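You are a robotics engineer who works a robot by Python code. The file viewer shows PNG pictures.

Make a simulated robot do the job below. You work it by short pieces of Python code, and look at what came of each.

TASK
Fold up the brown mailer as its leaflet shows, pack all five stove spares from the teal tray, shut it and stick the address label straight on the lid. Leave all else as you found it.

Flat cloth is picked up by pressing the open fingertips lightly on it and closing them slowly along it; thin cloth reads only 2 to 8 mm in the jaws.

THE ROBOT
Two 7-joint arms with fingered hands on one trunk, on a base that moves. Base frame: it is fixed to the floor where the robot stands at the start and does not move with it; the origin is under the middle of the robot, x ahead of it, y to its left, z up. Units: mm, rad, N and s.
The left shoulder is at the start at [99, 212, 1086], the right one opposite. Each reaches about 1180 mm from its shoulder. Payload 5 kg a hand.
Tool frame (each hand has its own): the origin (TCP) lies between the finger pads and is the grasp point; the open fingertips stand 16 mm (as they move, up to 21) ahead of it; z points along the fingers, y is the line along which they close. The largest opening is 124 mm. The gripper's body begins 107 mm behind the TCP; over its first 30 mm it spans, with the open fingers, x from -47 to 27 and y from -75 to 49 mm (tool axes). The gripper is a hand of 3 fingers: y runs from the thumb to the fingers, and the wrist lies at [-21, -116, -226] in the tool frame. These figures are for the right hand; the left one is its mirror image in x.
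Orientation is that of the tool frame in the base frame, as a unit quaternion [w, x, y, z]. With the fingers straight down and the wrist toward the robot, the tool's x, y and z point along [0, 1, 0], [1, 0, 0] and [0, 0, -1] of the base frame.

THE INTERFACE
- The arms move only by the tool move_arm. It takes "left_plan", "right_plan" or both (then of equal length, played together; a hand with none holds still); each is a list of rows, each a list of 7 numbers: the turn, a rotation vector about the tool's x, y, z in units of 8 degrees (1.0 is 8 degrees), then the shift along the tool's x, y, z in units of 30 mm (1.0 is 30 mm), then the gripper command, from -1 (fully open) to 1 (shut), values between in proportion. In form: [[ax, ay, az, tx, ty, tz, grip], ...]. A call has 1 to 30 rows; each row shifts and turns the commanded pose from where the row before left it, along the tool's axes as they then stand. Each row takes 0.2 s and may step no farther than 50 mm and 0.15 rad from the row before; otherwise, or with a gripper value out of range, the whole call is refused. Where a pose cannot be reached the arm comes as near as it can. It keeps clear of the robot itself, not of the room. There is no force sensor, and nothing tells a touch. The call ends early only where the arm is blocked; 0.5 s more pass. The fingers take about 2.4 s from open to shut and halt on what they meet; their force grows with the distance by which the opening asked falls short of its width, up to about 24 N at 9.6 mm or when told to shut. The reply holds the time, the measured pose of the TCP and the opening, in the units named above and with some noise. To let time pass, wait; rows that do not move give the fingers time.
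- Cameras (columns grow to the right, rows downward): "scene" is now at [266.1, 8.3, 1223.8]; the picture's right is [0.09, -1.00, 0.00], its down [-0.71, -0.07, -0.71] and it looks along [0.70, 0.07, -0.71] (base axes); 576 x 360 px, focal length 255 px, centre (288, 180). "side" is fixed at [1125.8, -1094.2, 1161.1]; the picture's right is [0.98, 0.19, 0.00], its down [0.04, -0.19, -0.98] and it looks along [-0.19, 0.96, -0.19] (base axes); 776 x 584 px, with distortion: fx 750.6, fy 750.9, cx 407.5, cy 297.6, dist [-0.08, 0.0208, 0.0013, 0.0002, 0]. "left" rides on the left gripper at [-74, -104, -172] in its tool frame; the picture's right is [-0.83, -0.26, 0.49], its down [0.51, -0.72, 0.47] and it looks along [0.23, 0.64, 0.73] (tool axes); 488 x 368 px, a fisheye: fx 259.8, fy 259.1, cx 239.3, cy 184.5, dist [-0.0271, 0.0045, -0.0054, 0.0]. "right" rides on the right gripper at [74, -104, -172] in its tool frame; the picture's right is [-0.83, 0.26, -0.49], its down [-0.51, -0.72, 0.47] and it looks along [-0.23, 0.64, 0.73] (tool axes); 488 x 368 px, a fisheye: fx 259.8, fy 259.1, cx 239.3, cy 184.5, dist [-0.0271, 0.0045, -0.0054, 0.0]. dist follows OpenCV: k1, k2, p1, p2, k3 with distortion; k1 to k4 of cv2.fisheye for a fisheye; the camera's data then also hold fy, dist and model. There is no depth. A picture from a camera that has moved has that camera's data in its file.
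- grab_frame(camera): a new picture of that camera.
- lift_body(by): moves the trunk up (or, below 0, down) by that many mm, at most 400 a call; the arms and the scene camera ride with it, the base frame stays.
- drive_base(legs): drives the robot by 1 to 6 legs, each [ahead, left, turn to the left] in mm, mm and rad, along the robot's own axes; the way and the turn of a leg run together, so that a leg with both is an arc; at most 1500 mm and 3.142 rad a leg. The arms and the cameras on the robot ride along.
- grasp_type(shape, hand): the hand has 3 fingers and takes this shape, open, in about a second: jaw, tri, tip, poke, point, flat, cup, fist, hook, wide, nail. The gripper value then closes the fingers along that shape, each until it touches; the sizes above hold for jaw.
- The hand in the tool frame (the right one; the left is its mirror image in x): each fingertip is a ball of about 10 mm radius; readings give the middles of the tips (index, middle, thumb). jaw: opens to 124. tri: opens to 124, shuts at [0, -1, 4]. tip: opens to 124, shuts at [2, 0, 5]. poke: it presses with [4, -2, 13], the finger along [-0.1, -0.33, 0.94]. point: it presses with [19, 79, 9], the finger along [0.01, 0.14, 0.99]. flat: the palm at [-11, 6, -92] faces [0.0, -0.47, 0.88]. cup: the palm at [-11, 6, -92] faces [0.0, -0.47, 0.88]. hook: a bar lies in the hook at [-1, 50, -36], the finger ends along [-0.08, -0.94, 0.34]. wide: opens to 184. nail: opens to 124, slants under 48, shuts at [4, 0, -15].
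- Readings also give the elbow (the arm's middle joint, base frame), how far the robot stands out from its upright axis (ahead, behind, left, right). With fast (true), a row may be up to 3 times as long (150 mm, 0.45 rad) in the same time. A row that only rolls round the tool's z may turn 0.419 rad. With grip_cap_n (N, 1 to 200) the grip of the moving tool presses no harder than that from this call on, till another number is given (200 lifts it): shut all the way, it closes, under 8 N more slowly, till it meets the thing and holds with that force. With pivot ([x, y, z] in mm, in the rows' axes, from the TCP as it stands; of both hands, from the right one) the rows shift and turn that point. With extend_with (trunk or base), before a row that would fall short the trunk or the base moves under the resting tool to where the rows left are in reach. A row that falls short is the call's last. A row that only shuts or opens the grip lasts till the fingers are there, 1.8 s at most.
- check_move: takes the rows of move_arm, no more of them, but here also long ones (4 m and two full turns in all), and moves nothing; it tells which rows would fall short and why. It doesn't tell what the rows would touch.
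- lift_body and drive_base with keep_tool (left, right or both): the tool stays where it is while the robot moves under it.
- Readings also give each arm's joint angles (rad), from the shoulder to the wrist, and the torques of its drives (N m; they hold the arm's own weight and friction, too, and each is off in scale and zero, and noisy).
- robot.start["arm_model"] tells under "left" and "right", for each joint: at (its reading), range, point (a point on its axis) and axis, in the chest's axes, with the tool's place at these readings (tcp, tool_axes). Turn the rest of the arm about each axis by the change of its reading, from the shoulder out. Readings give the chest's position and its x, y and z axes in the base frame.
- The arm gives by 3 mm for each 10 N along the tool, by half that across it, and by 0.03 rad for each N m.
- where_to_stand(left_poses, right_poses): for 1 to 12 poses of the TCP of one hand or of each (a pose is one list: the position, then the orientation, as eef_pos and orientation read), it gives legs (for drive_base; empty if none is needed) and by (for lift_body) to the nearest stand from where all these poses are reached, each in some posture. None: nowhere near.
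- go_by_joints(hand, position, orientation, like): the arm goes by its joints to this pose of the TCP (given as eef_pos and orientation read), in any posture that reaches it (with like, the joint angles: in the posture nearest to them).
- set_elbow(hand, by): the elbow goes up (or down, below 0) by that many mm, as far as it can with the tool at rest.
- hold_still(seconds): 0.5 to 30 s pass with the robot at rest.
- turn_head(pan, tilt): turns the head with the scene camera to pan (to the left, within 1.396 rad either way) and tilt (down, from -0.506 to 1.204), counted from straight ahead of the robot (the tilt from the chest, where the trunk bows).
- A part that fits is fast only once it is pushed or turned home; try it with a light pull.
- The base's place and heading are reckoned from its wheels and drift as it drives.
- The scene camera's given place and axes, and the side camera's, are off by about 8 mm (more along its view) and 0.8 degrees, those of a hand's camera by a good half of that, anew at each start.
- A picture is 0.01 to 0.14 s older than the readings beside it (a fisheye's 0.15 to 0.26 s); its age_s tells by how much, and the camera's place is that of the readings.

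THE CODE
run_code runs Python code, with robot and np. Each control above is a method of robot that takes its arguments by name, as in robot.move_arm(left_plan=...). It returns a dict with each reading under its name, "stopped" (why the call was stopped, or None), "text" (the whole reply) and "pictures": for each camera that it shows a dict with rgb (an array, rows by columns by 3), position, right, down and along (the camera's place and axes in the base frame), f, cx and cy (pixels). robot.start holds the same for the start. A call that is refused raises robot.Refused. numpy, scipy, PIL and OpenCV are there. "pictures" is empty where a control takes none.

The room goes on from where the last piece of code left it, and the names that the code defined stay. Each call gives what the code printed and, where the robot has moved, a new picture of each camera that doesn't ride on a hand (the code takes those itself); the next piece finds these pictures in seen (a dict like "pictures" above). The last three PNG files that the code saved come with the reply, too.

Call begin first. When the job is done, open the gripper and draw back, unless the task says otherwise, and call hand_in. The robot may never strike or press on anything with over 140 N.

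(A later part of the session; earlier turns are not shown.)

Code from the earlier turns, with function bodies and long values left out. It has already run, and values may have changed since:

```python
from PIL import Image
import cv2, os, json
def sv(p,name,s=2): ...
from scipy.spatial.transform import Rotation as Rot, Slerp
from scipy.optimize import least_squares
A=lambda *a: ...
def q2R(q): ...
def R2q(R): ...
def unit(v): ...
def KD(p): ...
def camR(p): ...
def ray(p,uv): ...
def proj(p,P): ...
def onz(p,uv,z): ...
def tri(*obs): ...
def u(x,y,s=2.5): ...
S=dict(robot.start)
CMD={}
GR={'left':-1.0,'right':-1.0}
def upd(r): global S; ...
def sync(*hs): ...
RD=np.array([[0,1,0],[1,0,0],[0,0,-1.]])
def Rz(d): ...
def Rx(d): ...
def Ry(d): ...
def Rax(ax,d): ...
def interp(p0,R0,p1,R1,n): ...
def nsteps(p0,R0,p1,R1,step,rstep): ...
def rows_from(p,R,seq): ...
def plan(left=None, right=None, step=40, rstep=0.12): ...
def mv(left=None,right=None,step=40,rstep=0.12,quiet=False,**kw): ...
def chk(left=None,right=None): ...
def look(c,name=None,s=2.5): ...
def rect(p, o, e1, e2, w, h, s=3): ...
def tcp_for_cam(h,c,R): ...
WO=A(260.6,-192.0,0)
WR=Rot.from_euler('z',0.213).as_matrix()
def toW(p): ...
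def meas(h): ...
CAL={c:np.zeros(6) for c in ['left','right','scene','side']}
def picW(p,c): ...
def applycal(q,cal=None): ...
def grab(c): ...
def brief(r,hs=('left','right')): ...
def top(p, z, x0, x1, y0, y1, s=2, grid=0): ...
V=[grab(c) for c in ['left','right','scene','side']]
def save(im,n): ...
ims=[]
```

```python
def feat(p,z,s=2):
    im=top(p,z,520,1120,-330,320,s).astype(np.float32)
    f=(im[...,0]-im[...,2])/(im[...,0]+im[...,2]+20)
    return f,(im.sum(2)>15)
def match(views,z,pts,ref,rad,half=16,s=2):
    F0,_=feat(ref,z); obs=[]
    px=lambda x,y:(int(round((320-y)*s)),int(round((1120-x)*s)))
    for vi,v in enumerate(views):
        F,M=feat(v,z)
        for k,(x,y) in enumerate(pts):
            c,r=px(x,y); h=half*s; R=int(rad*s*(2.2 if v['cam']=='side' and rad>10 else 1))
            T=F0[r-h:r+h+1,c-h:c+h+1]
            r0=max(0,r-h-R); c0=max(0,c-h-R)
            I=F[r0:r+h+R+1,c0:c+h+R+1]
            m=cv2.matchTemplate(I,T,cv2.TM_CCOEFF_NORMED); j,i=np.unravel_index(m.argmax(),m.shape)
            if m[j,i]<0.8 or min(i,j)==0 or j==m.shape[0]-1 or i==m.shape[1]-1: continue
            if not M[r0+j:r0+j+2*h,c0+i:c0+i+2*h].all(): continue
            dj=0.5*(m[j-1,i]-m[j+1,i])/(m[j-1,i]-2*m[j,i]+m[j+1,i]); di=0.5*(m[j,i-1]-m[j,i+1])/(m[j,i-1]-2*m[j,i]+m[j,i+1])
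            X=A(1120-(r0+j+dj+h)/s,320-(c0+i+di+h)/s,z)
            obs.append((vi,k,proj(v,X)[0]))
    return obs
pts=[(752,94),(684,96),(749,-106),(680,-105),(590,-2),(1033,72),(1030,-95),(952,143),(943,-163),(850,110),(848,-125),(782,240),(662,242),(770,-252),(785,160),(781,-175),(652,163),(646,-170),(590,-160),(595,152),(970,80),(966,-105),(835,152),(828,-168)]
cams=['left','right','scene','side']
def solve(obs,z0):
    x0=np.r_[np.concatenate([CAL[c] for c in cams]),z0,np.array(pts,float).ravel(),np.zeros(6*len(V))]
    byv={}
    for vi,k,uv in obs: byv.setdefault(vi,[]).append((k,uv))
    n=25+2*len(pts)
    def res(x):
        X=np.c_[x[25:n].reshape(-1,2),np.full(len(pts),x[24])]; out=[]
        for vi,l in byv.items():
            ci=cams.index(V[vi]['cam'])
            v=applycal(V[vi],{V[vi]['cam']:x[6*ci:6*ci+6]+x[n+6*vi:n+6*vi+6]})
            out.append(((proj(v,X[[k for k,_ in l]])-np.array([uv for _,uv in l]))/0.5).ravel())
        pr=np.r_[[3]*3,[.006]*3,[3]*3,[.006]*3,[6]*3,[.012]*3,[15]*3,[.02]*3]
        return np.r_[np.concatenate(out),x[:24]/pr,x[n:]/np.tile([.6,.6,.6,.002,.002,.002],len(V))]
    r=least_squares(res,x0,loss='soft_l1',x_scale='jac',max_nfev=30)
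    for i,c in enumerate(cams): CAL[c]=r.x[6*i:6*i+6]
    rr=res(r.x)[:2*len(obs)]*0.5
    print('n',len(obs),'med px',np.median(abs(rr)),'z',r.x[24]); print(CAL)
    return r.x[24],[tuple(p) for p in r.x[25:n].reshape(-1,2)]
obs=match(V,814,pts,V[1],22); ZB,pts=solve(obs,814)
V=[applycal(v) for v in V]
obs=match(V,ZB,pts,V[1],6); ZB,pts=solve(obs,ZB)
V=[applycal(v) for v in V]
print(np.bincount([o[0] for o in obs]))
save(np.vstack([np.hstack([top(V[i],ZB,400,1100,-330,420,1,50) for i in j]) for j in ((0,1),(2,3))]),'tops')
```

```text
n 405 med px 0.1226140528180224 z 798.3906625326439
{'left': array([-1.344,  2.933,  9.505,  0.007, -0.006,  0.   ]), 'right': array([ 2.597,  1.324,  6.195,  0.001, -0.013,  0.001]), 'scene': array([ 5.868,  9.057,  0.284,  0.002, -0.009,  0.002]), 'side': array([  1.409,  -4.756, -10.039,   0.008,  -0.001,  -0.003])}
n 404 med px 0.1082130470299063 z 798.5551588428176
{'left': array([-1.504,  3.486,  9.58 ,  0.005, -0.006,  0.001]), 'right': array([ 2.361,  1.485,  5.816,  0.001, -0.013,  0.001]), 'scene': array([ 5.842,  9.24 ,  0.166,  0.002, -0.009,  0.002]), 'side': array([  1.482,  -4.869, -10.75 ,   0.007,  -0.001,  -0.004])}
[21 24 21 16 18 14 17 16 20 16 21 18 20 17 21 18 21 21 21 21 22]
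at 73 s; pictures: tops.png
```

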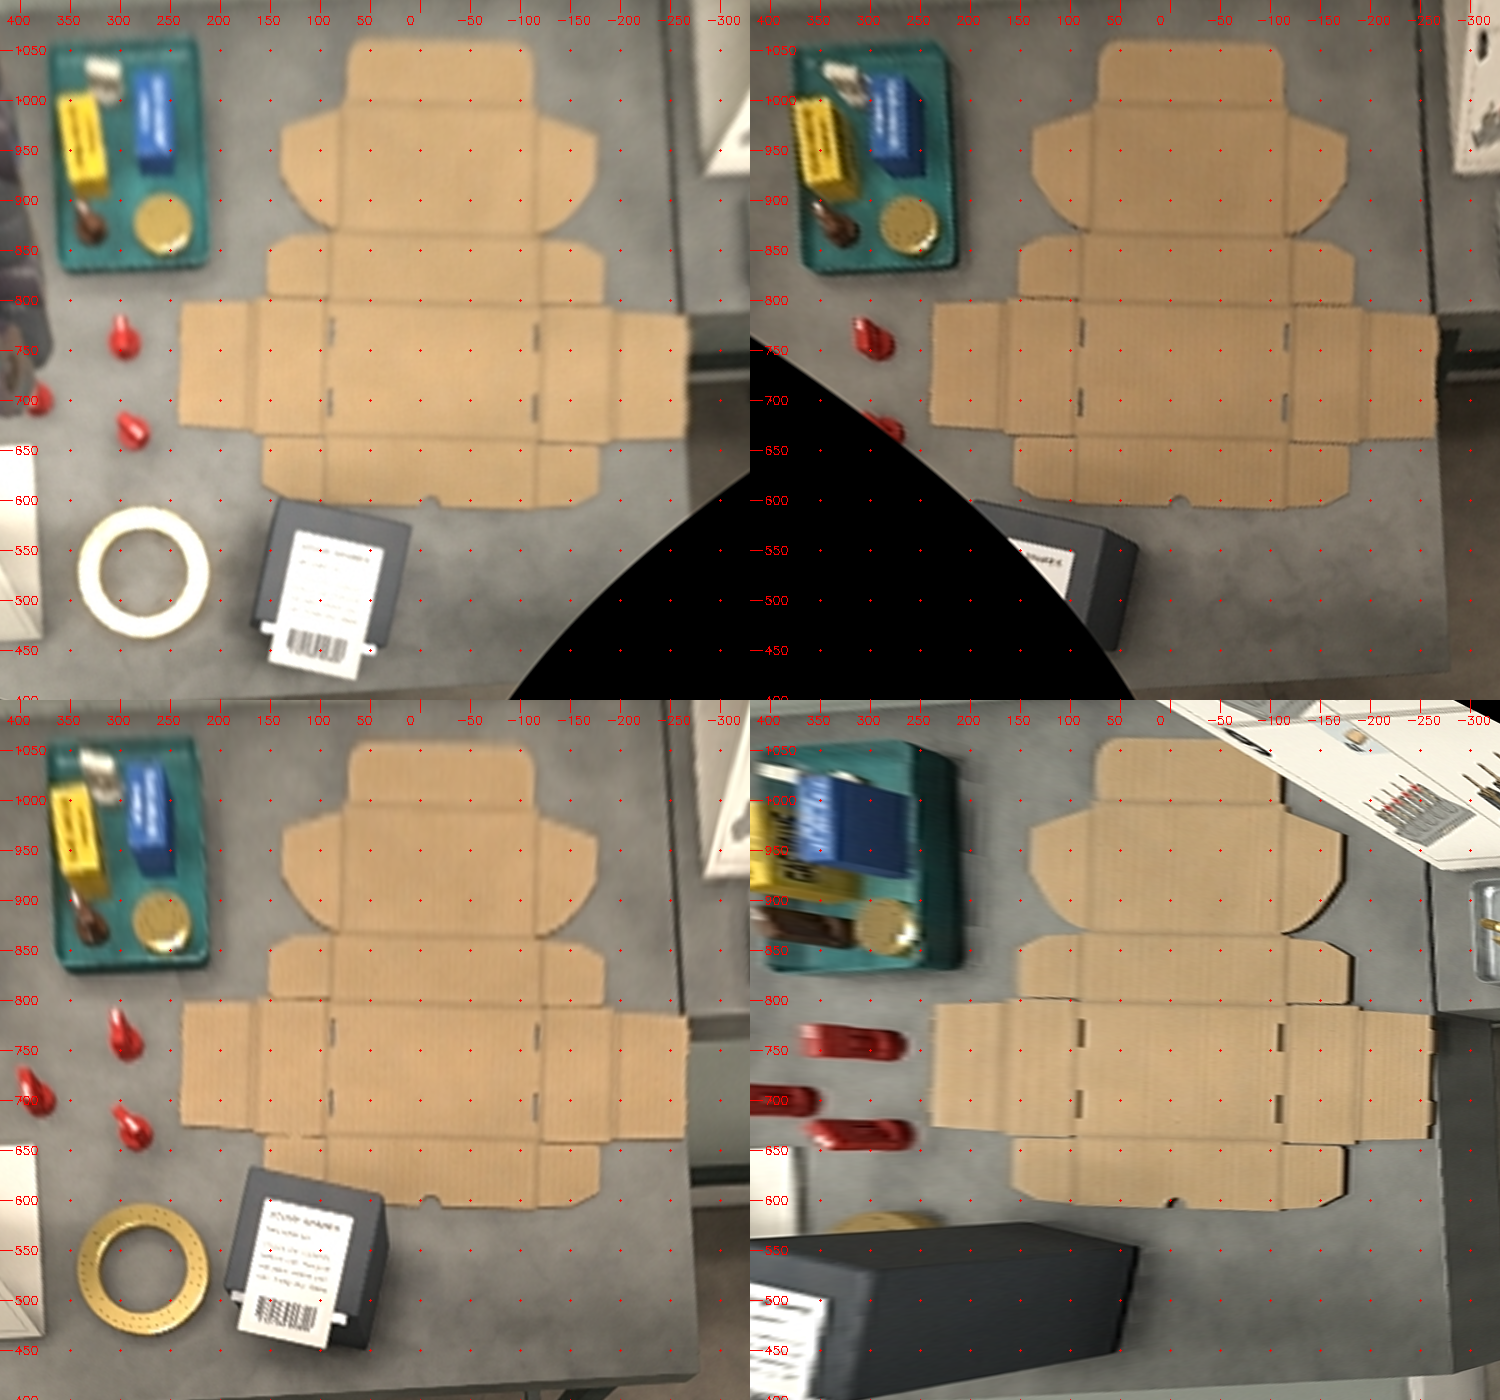

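```python
import pickle
pickle.dump((V,CAL,ZB),open('cal.pkl','wb'))
def comb(views,z,x0,x1,y0,y1,s,grid=0):
    st=np.array([top(v,z,x0,x1,y0,y1,s).astype(np.float32) for v in views])
    return st
st=comb([V[i] for i in (1,4,5,6,7,8,9)],ZB,570,1080,-290,260,2.7)
br=(st[...,0]-st[...,2])/(st[...,0]+st[...,2]+20)
st2=np.where((st.sum(3)>20)[...,None],st,np.nan)
im=np.nan_to_num(np.nanmedian(st2,0))
im=np.clip((im-60)*1.9,0,255).astype(np.uint8)
def grid(im,x0,x1,y0,y1,s,g=20):
    im=im.copy()
    for x in np.arange(np.ceil(x0/g)*g,x1,g):
        r=int(round((x1-x)*s)); cv2.line(im,(0,r),(12,r),(0,0,255),1); cv2.putText(im,str(int(x)),(14,r+4),0,0.4,(0,0,255),1)
        for y in np.arange(np.ceil(y0/g)*g,y1,g): cv2.circle(im,(int(round((y1-y)*s)),r),1,(0,0,255),-1)
    for y in np.arange(np.ceil(y0/g)*g,y1,g):
        c=int(round((y1-y)*s)); cv2.line(im,(c,0),(c,12),(0,0,255),1); cv2.putText(im,str(int(y)),(c-14,24),0,0.4,(0,0,255),1)
    return im
save(grid(im,570,1080,-290,260,2.7),'blank')
save(cv2.resize(V[3]['rgb'][330:480,330:690],None,fx=4,fy=4,interpolation=cv2.INTER_CUBIC),'sidez')
```

```text
code14:10: RuntimeWarning: All-NaN slice encountered
  im=np.nan_to_num(np.nanmedian(st2,0))
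at 73 s; pictures: blank.png, sidez.png
```

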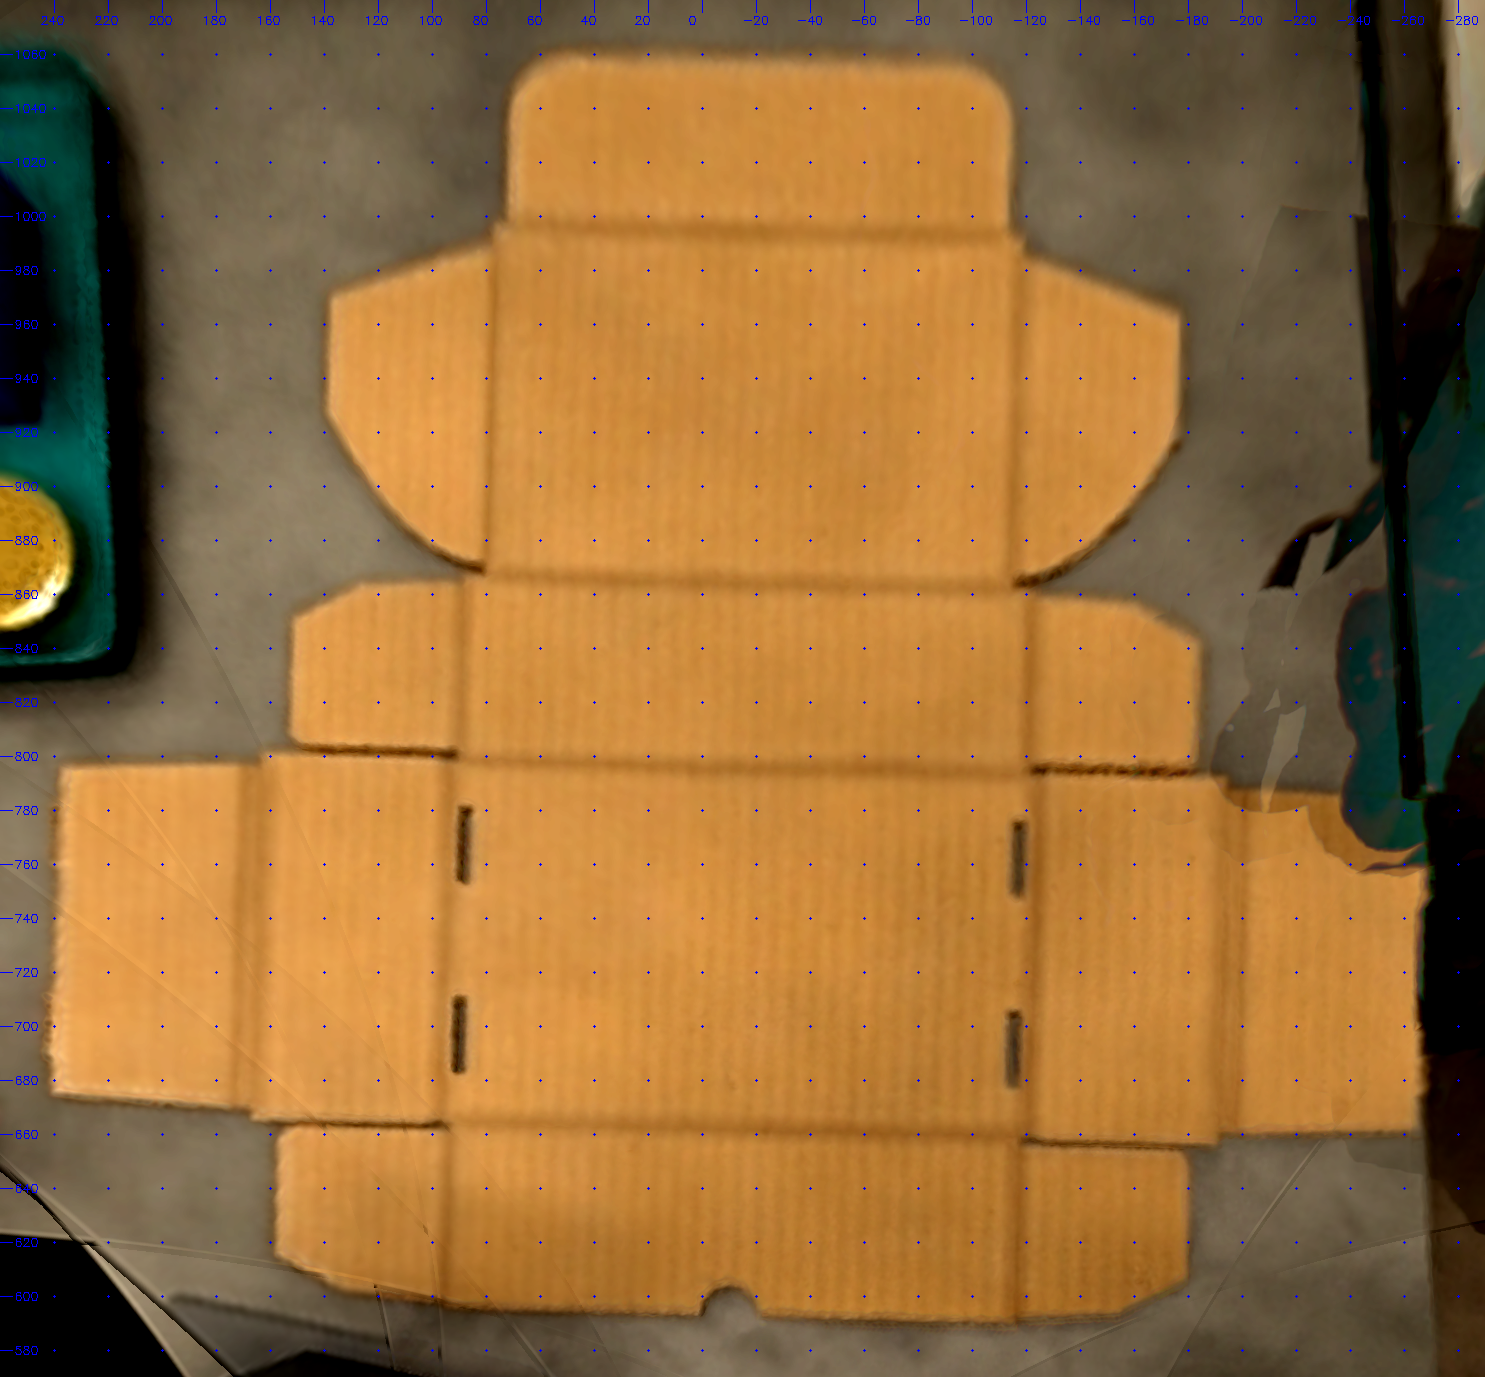

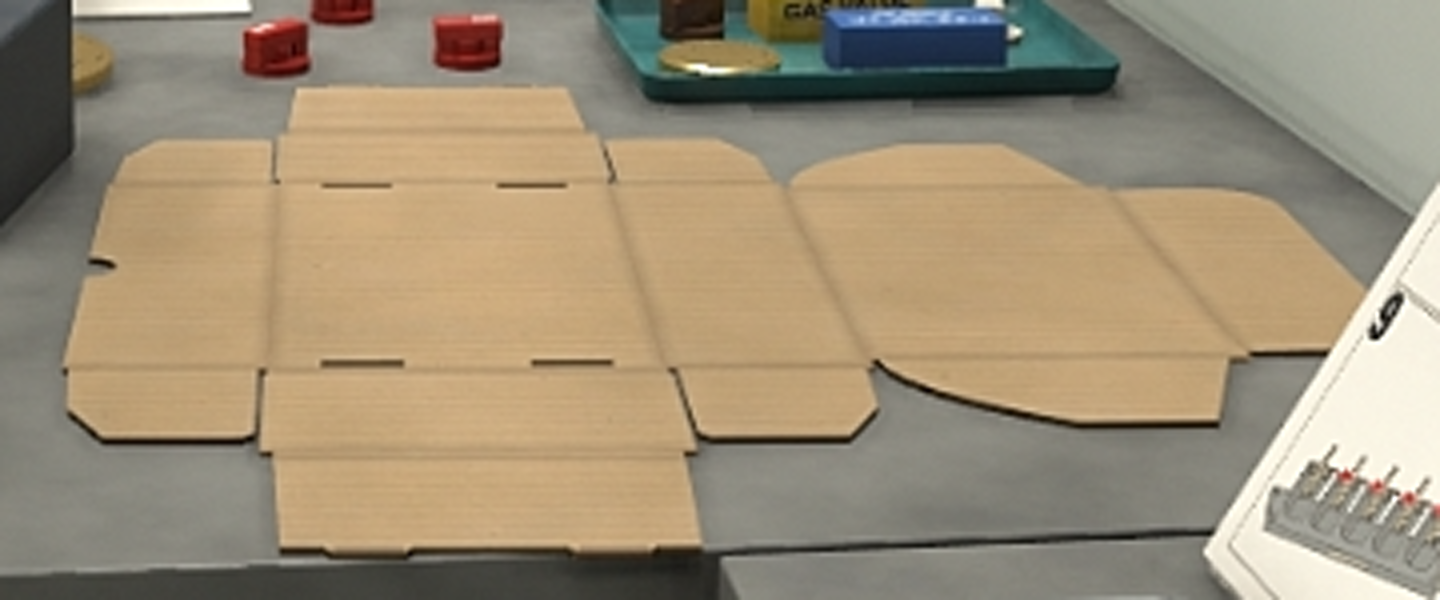

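```python
def shape(h,s):
    r=upd(robot.grasp_type(shape=s,hand=h)); GR[h]=-1.0; return r
def grip(h,g,**kw):
    GR[h]=g; return upd(robot.move_arm(**{h+'_plan':[[0,0,0,0,0,0,g]]},**kw))
mv(right=[(A(560,-450,1080),RD),(A(600,-640,1010),RD)])
def prof(h,txt,s=2.4):
    p=grab('side'); t,R=meas(h)
    im=rect(p,t+R@A(0,-110,40),R[:,1],-R[:,2],220,190,s).copy()
    for f in S[h+'_fingertips']:
        cv2.circle(im,(int((f[1]+110)*s),int((f[2]+150)*s)),3,(255,0,0),-1)
    for y in range(-100,101,20):
        for z in range(-140,41,20): cv2.circle(im,(int((y+110)*s),int((z+150)*s)),1,(0,0,255),-1)
    cv2.putText(im,txt,(5,20),0,0.7,(255,0,0),2); return im
ims=[]
shape('right','nail')
for g in (-1,0,0.25,0.5,0.75,1):
    grip('right',g,grip_cap_n=10); upd(robot.hold_still(seconds=0.7)); print(g,S['right_gripper_width'],S['right_fingertips']); ims.append(prof('right',f'nail {g}'))
save(np.vstack([np.hstack(ims[:3]),np.hstack(ims[3:])]),'nail')
ims=[]
for sh,g in (('jaw',0.5),('jaw',1),('poke',-1),('point',-1),('flat',-1),('hook',-1)):
    shape('right',sh); grip('right',g); upd(robot.hold_still(seconds=0.7)); print(sh,g,S['right_gripper_width'],S['right_fingertips']); ims.append(prof('right',f'{sh} {g}'))
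save(np.vstack([np.hstack(ims[:3]),np.hstack(ims[3:])]),'shapes')
```

```text
right [ 600.4 -639.2 1007.6] err [ 0.4  0.8 -2.4] [ 0.1  0.2 -0.1] w 0.0 elb [  53. -690. 1159.] q [ 2.5   1.73 -1.78  1.87 -1.68  1.11 -2.97]
-1 122.2 [[0.2, 70.6, 4.0], [-12.6, -3.8, -57.2], [-0.1, -73.6, 1.9]]
0 61.9 [[0.6, 41.1, -2.8], [-12.6, -3.8, -57.2], [0.2, -42.0, -5.1]]
0.25 46.6 [[2.5, 32.6, -15.5], [-12.6, -3.8, -57.2], [2.9, -33.9, -16.5]]
0.5 30.9 [[3.9, 25.1, -14.3], [-13.2, -5.0, -56.9], [3.2, -26.2, -16.8]]
0.75 16.6 [[4.5, 17.2, -15.2], [-12.7, -3.1, -55.3], [3.4, -19.1, -15.3]]
1 0.0 [[7.3, 6.1, -14.7], [-13.6, -5.1, -65.7], [3.1, -9.3, -17.7]]
jaw 0.5 32.5 [[9.4, 24.6, 4.8], [-15.4, 24.4, 4.6], [0.1, -26.5, 3.1]]
jaw 1 0.2 [[8.5, 5.0, 5.0], [-15.0, 3.5, 4.3], [0.6, -7.8, 2.4]]
poke -1 0.2 [[4.0, 2.1, 3.5], [-12.8, -3.1, -56.1], [7.6, -4.2, -48.9]]
point -1 118.8 [[18.8, 77.3, 0.1], [-13.9, -9.0, -70.1], [22.6, 37.9, -33.2]]
flat -1 0.1 [[15.9, 119.3, -30.5], [-15.0, 130.9, -23.6], [51.4, 68.9, -58.0]]
hook -1 40.1 [[12.2, 42.1, -20.3], [-14.8, 46.2, -12.1], [63.6, 59.7, -51.2]]
at 111 s; pictures: scene, side, nail.png, shapes.png
```

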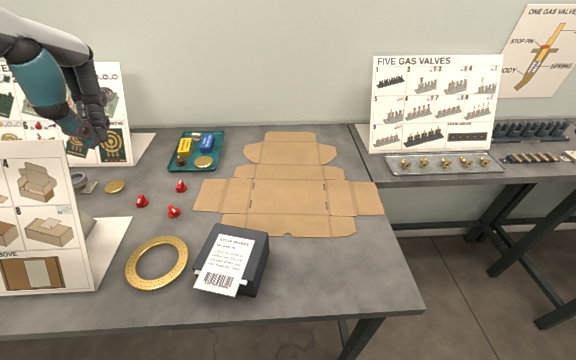

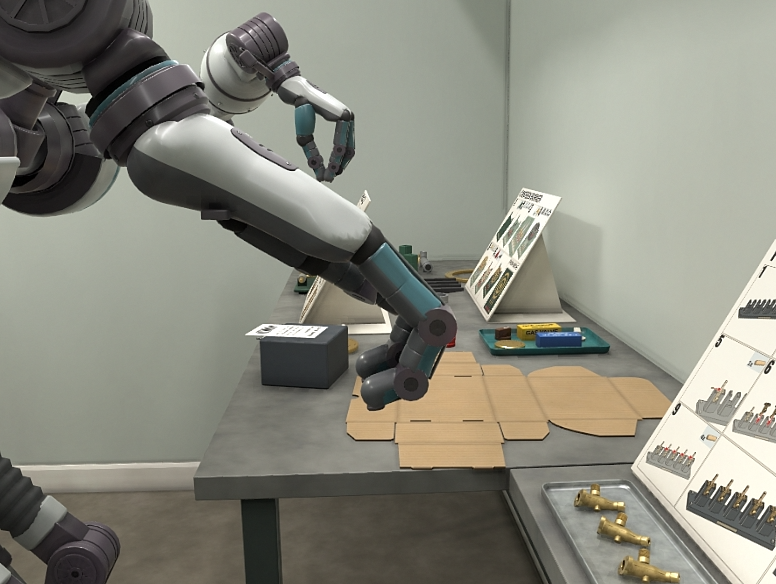

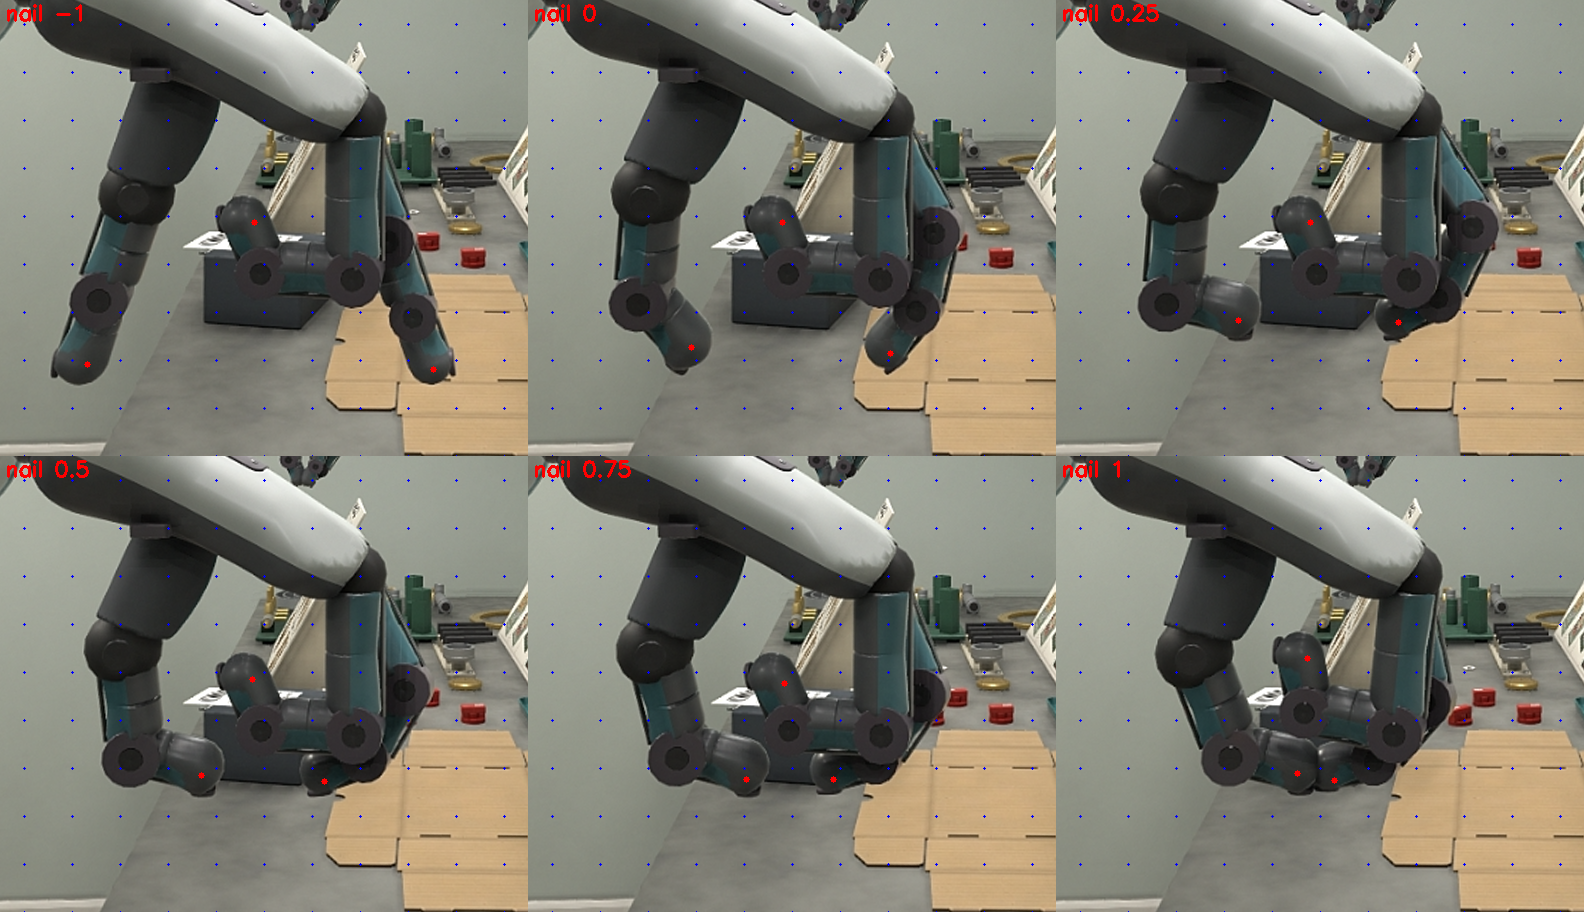

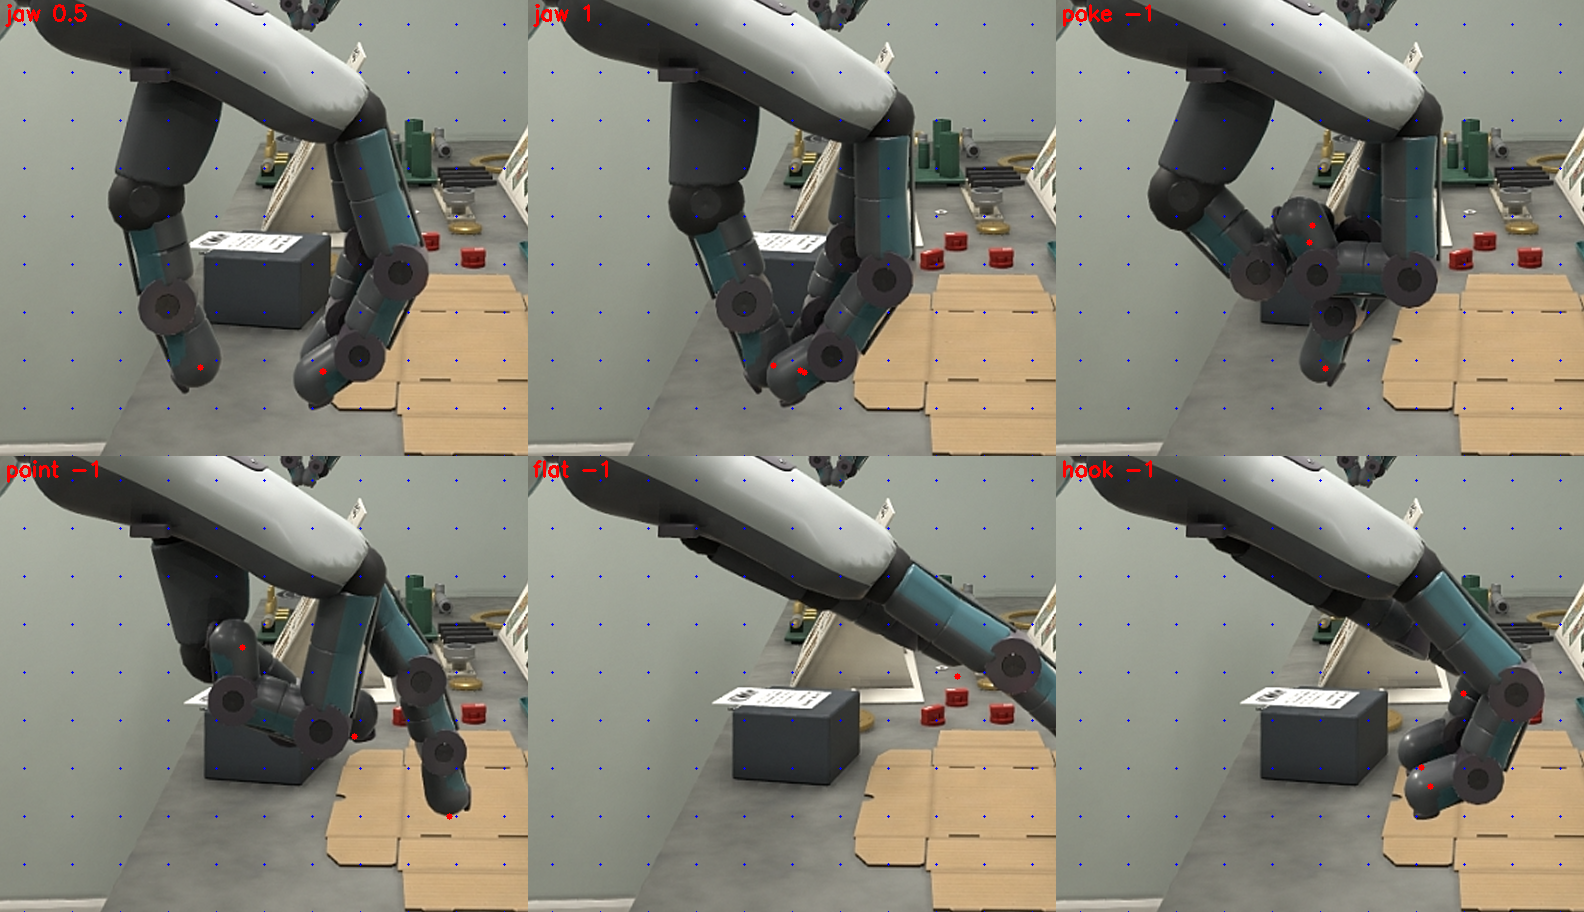

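```python
shape('right','jaw'); grip('right',1)
SIDE_OBS=[]
pside=grab('side'); tR=meas('right')
mv(right=[(A(560,-450,1050),RD),(A(580,-280,1030),RD)],left=[(None,None),(A(540,220,1060),RD)])
r=upd(robot.lift_body(by=130)); sync(); brief(r); print(r['chest position'],r['trunk travel left (down, up)'])
upd(robot.turn_head(pan=0,tilt=0.85))
ps=grab('scene'); sv(ps,'scene.png',2.5)
v=V[2]; vl=V[0]
print('mailer leaflet TR',tri((v,u(163,357)),(vl,u(540,682)),(V[3],u(743,403,2))))
print('BR',tri((v,u(240,729)),(vl,u(718,843))))
print('valves leaflet TL',tri((v,u(933,144)),(V[1],u(681,198))),'BL',tri((v,u(921,386)),(V[1],u(534,423))))
print('label corners',tri((v,u(485,721)),(vl,u(980,746))),tri((v,u(590,744)),(vl,u(1079,706))),tri((v,u(549,588)),(vl,u(940,598))),tri((v,u(637,603)),(vl,u(1031,563))))
print('block back',tri((v,u(541,562)),(vl,u(904,577))),tri((v,u(672,584)),(vl,u(1043,524))))
```

```text
left [ 541.2  221.1 1059.9] err [ 1.2  1.1 -0.1] [-0.2  0.  -0.2] w 0.0 elb [ 266.  651. 1231.] q [ 2.38  1.25 -1.53  2.51  1.23 -1.47  1.27]
right [ 581.9 -279.  1030.6] err [1.9 1.  0.6] [ 0.1  0.1 -0.1] w 0.0 elb [ 222. -669. 1221.] q [ 2.44  1.34 -1.72  2.4  -1.97  1.32 -2.02]
left [ 540.6  220.7 1087.7] err [0. 0. 0.] [0. 0. 0.] w 0.0 elb [ 270.  650. 1228.] q [ 2.27  1.23 -1.38  2.49  1.27 -1.53  1.25]
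right [ 581.3 -278.9 1056.2] err [0. 0. 0.] [0. 0. 0.] w 0.0 elb [ 228. -669. 1224.] q [ 2.32  1.33 -1.55  2.39 -1.93  1.38 -2.04]
[324.7, -179.0, 1199.4] [-384.0, 179.0]
mailer leaflet TR (array([ 593.206,  366.882, 1056.988]), [14.0, 33.0, 22.5])
BR (array([462.233, 377.149, 802.75 ]), [0.9, 0.9])
valves leaflet TL (array([1081.233, -277.222, 1058.618]), [0.5, 0.5]) BL (array([ 937.215, -287.86 ,  790.671]), [0.6, 0.6])
label corners (array([437.161, 155.74 , 873.656]), [0.7, 0.7]) (array([421.865,  80.094, 871.46 ]), [0.9, 0.9]) (array([548.25 , 131.834, 874.449]), [0.5, 0.5]) (array([532.591,  57.983, 874.809]), [1.5, 1.5])
block back (array([580.071, 146.447, 867.225]), [0.8, 0.8]) (array([553.699,  30.965, 870.711]), [1.9, 1.9])
at 122 s; pictures: scene, side, scene.png
```

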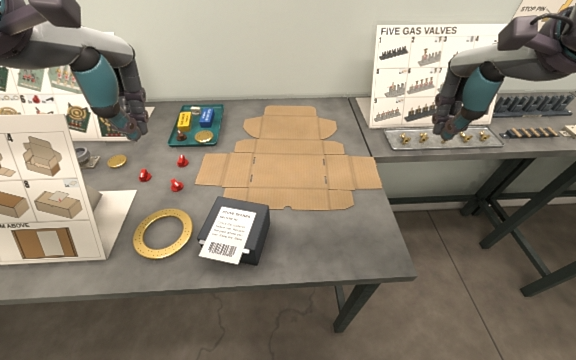

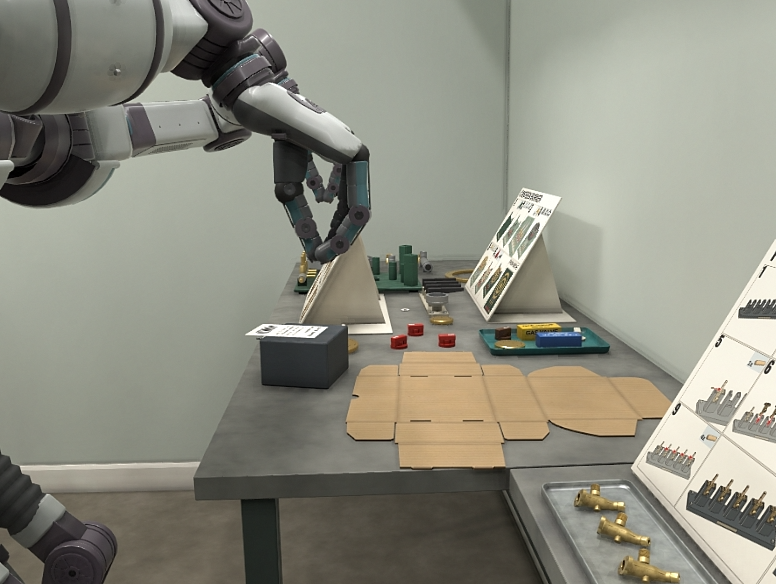

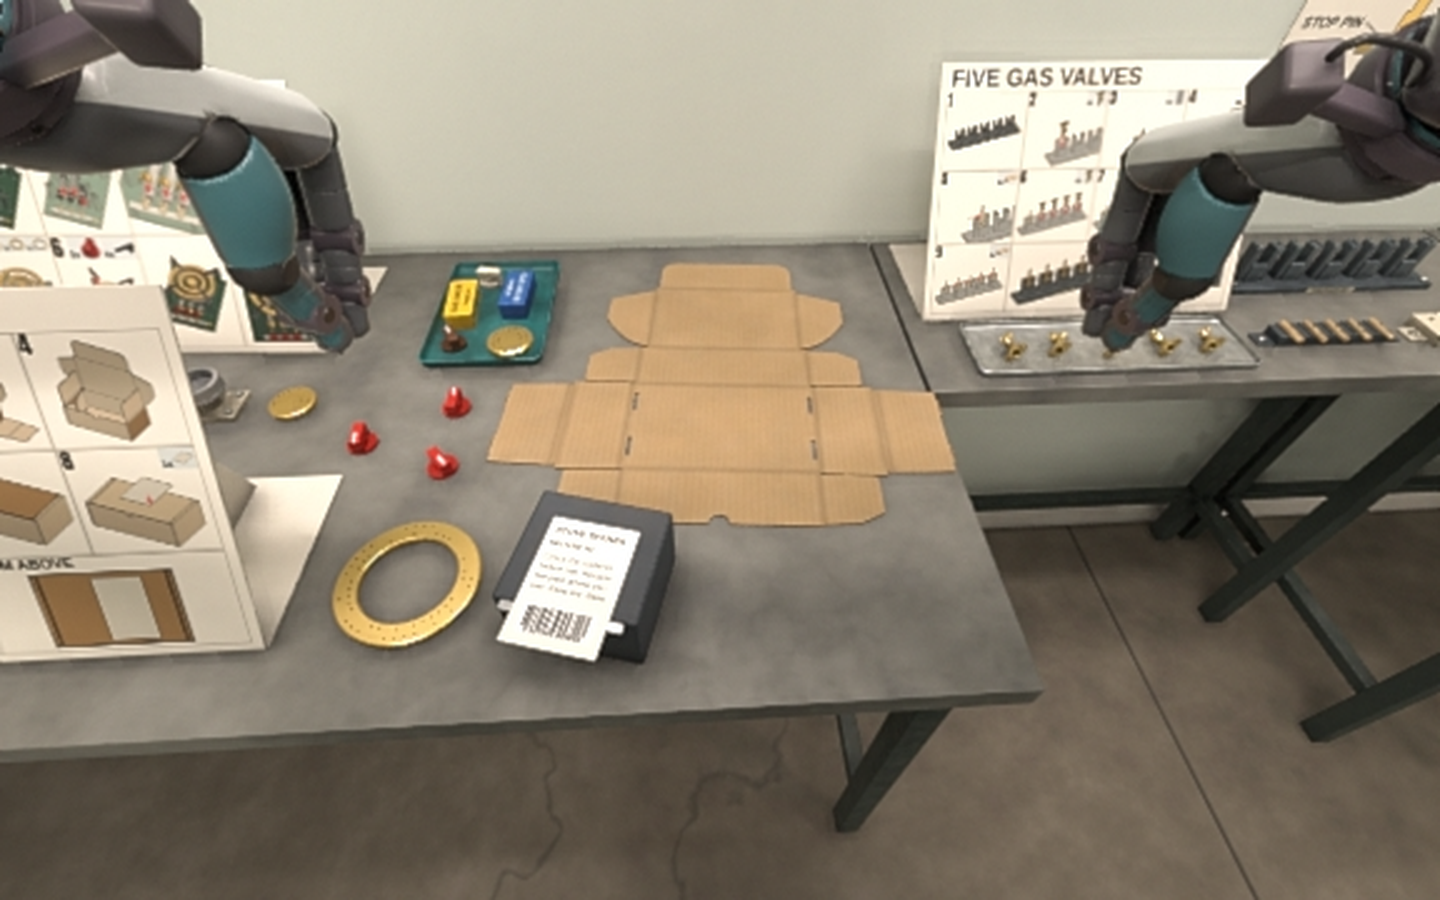

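```python
print(r['text'])
```

```text
time: 121.3
left_eef_pos: [742.3, 138.0, 1087.7]
left_orientation: [0.002, 0.629, 0.777, 0.0]
left_gripper_width: 0.0
left_shape: jaw
left_fingertips: [[-3.8, 5.7, 5.7], [14.8, 1.7, 3.3], [1.5, -7.5, 2.8]]
left_joint angles: [2.271, 1.232, -1.375, 2.489, 1.267, -1.534, 1.246]
left_joint torques: [21.36, -5.28, 14.21, -5.21, -1.0, 0.44, 0.22]
left_elbow: [386.7, 500.8, 1228.5]
right_eef_pos: [887.7, -341.7, 1056.2]
right_orientation: [-0.001, 0.629, 0.778, 0.0]
right_gripper_width: 0.0
right_shape: jaw
right_fingertips: [[8.4, 5.3, 4.2], [-15.9, 3.4, 4.6], [-1.2, -7.1, 3.3]]
right_joint angles: [2.321, 1.33, -1.546, 2.393, -1.932, 1.382, -2.044]
right_joint torques: [21.43, -5.4, 16.2, -4.59, -1.29, -0.15, 0.57]
right_elbow: [624.8, -797.7, 1223.7]
right hand out of reach, approached as far as the arm can: row 1
trunk travel left (down, up): [-384.0, 179.0]
robot x, y, heading: [260.6, -192.0, 0.213]
stands out: [638.0, 276.0, 727.0, 746.0]
chest position: [324.7, -179.0, 1199.4]
chest axes: [[0.8406, 0.1815, -0.5104], [-0.2111, 0.9775, 0.0], [0.4989, 0.1077, 0.86]]
head pan, tilt: [0.0, 0.752]
at 122 s; pictures: none, as the robot has not moved
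```

```python
def remarks(r):
    std=('time:','left_','right_','trunk travel','robot x','stands out','chest ','head pan')
    return [l for l in r.get('text','').split('\n') if l.strip() and not l.startswith(std)]
LEAF=[(A(462,377,800),A(601,385,1060),A(585,800,1060)),(A(937,-288,795),A(1081,-277,1060),A(1100,-690,1060))]
LP=np.array([a+(b-a)*s+(c-b)*t for a,b,c in LEAF for s in np.linspace(0,1,8) for t in np.linspace(0,1,12)])
def wrist(h,p,R): return p+R@A(21 if h=='left' else -21,-116,-226)
def segd(P,a,b):
    t=np.clip((P-a)@(b-a)/((b-a)@(b-a)),0,1); return np.linalg.norm(P-(a+t[:,None]*(b-a)),axis=1).min()
def clear(h):
    p,R=meas(h); w=wrist(h,p,R); e=toW(S[h+'_elbow'])
    return int(min(segd(LP,w,e),segd(LP,w,p)))
def brief(r,hs=('left','right')):
    for h in hs:
        p,R=meas(h); e=p-CMD[h][0]; er=np.degrees(Rot.from_matrix(R@CMD[h][1].T).as_rotvec())
        print(h,p.round(1),'err',e.round(1),er.round(1),'w',S[h+'_gripper_width'],'elb',toW(S[h+'_elbow']).round(0),'clr',clear(h),'q',np.round(S[h+'_joint angles'],2))
    if r.get('stopped'): print('STOPPED',r['stopped'])
    for l in remarks(r): print('REMARK',l)
class Halt(Exception): pass
def run(seq,quiet=False,**kw):
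    N=len(next(iter(seq.values())))
    for i in range(0,N,30):
        args={h+'_plan':rows_from(*CMD[h],s[i:i+30]) for h,s in seq.items()}
        r=upd(robot.move_arm(**args,**kw))
        for h,s in seq.items():
            l=s[min(i+30,N)-1]; CMD[h]=(l[0],l[1]); GR[h]=l[2]
        if r['stopped'] or any('reach' in l or 'short' in l for l in remarks(r)):
            brief(r,tuple(seq)); sync(*seq); raise Halt('move ended early')
    if not quiet: brief(r,tuple(seq))
    else:
        for l in remarks(r): print('REMARK',l)
    return r
def mv(left=None,right=None,step=40,rstep=0.12,quiet=False,**kw):
    return run(plan(left,right,step,rstep),quiet,**kw)
mv(left=(A(600,220,1040),RD,0),right=(A(600,-250,1030),RD,0))
r=upd(robot.lift_body(by=120)); sync(); brief(r); print(r['chest position'],r['trunk travel left (down, up)'])
```

```text
left [ 600.7  219.4 1040.2] err [ 0.7 -0.6  0.2] [-0.2 -0.1 -0.2] w 59.3 elb [ 297.  639. 1204.] clr 163 q [ 2.16  1.18 -1.42  2.38  1.12 -1.45  1.21]
right [ 600.2 -250.4 1030.8] err [ 0.2 -0.4  0.8] [ 0.1  0.1 -0.1] w 59.0 elb [ 266. -657. 1220.] clr 410 q [ 2.27  1.25 -1.57  2.37 -2.01  1.37 -1.97]
REMARK left joints allow a turn about the tool's z of: [4.189, -1.745]
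REMARK right joints allow a turn about the tool's z of: [5.236, -0.698]
left [ 602.5  220.1 1158.1] err [0. 0. 0.] [0. 0. 0.] w 59.8 elb [ 299.  609. 1224.] clr 191 q [ 1.44  1.04 -0.87  2.3   1.   -1.65  1.04]
right [ 602.  -250.3 1149.1] err [0. 0. 0.] [0. 0. 0.] w 59.8 elb [ 264. -639. 1261.] clr 464 q [ 1.56  1.16 -1.04  2.3  -2.1   1.52 -2.09]
[289.3, -185.3, 1324.5] [-504.0, 59.0]
at 126 s; pictures: scene, side
```

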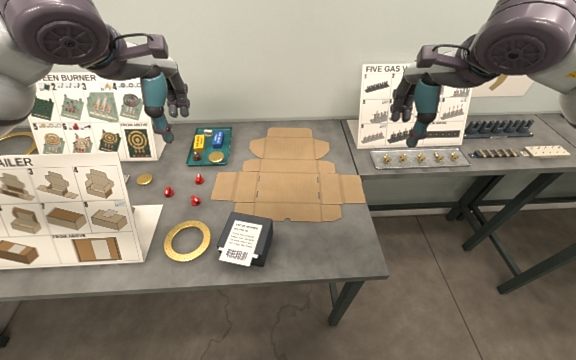

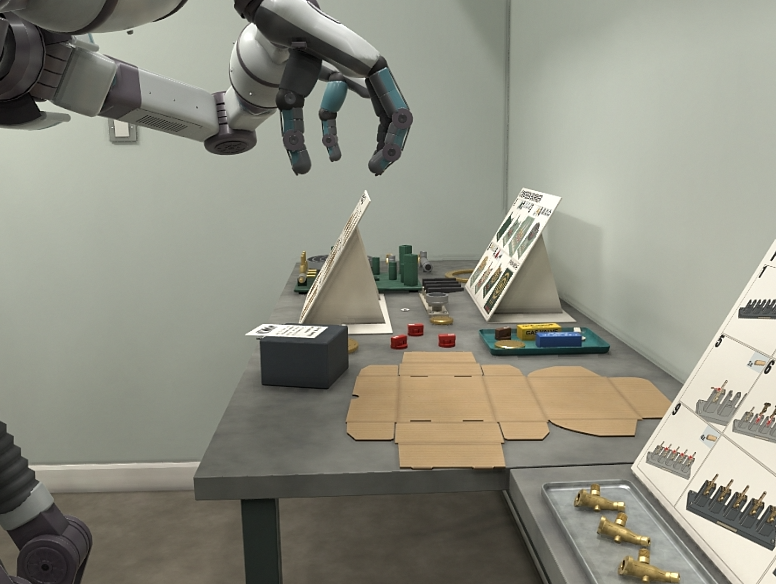

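```python
def gbj(h,p,R,like=None):
    kw=dict(hand=h,position=[float(x) for x in WR@A(p)+WO],orientation=R2q(WR@R))
    if like is not None: kw['like']=[float(x) for x in like]
    r=upd(robot.go_by_joints(**kw)); CMD[h]=(A(p),R); brief(r,(h,)); return r
mv(right=(A(620,-330,1180),RD))
q=list(S['right_joint angles']); q[4]+=np.pi; q[5]*=-1; q[6]+=np.pi
try: gbj('right',A(620,-330,1180),RD,q)
except robot.Refused as e: print(e)
```

```text
right [ 616.  -328.8 1182.4] err [-4.   1.2  2.4] [ 0.2 -0.  -0. ] w 59.9 elb [ 211. -663. 1283.] clr 468 q [ 1.57  1.28 -0.98  2.2  -1.98  1.43 -2.27]
REMARK right joints allow a turn about the tool's z of: [5.411, -0.524]
right [ 619.6 -328.8 1181.4] err [-0.4  1.2  1.4] [ 0.  0. -0.] w 59.9 elb [ 216. -657. 1274.] clr 465 q [ 1.51  1.26 -0.91  2.19  1.15 -1.46  0.86]
at 134 s; pictures: scene, side
```

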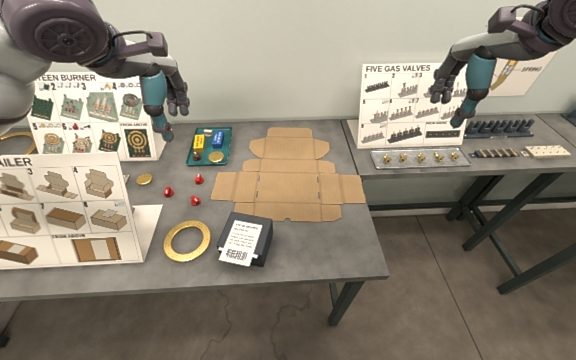

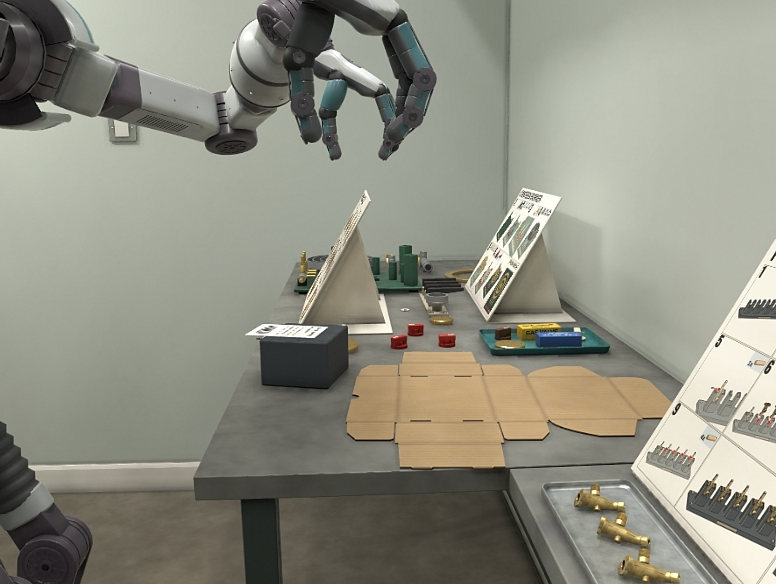

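```python
def remarks(r):
    std=('time:','left_','right_','trunk travel','robot x','stands out','chest ','head pan','left joints allow','right joints allow')
    return [l for l in r.get('text','').split('\n') if l.strip() and not l.startswith(std)]
def mir(h,v): v=A(v); return v*A(-1,1,1) if h=='left' else v
def at(h,pt,R,off): return A(pt)-R@mir(h,off)
POKE=A(4,-2,13)
shape('left','poke')
RL=Rz(-60)@RD
mv(left=(A(680,120,1050),Rz(-30)@RD))
mv(left=(at('left',(750,45,900),RL,POKE),RL))
mv(left=(at('left',(750,45,815),RL,POKE),RL),step=25)
def probe(h,d,n,off=None):
    for i in range(n):
        mv(**{h:(CMD[h][0]+A(d),None)},quiet=True)
        p,R=meas(h); print((CMD[h][0]+CMD[h][1]@mir(h,off if off is not None else (0,0,0))).round(1),'err',(p-CMD[h][0]).round(1),'tips',S[h+'_fingertips'][0],S[h+'_fingertips'][2],'tq',S[h+'_joint torques'])
probe('left',(0,0,-2),9,POKE)
```

```text
left [ 679.4  120.  1052. ] err [-0.6 -0.   2. ] [ 0.2 -0.2  0.3] w 0.1 elb [ 349.  548. 1158.] clr 205 q [ 1.35  0.85 -0.98  2.05  0.99 -1.31  0.53]
left [753.   45.4 914.7] err [-1.4  0.2  1.7] [ 0.2 -0.1  0.1] w 0.1 elb [ 396.  464. 1108.] clr 107 q [ 1.32  0.62 -1.1   1.61  1.24 -1.05 -0.23]
left [753.2  45.1 830.2] err [-1.3 -0.2  2.2] [ 0.1 -0.2  0.1] w 0.1 elb [ 384.  453. 1075.] clr 92 q [ 1.24  0.6  -1.13  1.52  1.21 -0.95 -0.3 ]
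[750.  45. 813.] err [-1.7 -0.2  1.9] tips [-4.2, 2.9, 3.7] [-7.3, -4.7, -50.4] tq [38.77, 3.6, 17.03, 7.19, 0.67, 1.09, 0.16]
[750.  45. 811.] err [-2.7  0.4  1.8] tips [-4.2, 2.9, 3.7] [-7.3, -4.7, -50.4] tq [37.57, 3.89, 16.76, 7.4, 0.55, 1.11, 0.13]
[750.  45. 809.] err [-1.1  0.8  1.3] tips [-4.2, 2.9, 3.7] [-7.3, -4.7, -50.4] tq [38.12, 4.23, 16.79, 8.1, 0.49, 1.14, 0.2]
[750.  45. 807.] err [-1.2  0.   1.7] tips [-4.2, 2.9, 3.7] [-7.3, -4.7, -50.4] tq [38.11, 4.15, 16.56, 8.08, 0.54, 1.09, 0.25]
[750.  45. 805.] err [-1.9  1.7  2.1] tips [-4.2, 2.9, 3.7] [-7.3, -4.7, -50.4] tq [38.54, 3.68, 17.06, 8.17, 0.53, 1.07, 0.27]
[750.  45. 803.] err [-2.3 -0.4  3.5] tips [-4.2, 2.9, 3.7] [-7.3, -4.7, -50.4] tq [37.38, 4.8, 16.53, 7.73, 0.47, 0.8, 0.19]
[750.  45. 801.] err [-2.3 -0.3  5.3] tips [-4.2, 2.9, 3.7] [-7.3, -4.7, -50.4] tq [35.56, 6.16, 15.02, 5.8, 0.16, 0.53, 0.04]
[750.  45. 799.] err [-2.1 -0.8  7.2] tips [-3.9, 0.8, 4.0] [-7.3, -4.7, -50.4] tq [32.43, 7.19, 12.75, 4.76, -0.07, -0.27, -0.03]
[750.  45. 797.] err [-0.3 -0.9  7.6] tips [-4.5, 1.0, 4.2] [-7.3, -4.7, -50.4] tq [29.05, 6.97, 10.0, 4.65, 0.2, -1.1, -0.03]
at 145 s; pictures: scene, side
```

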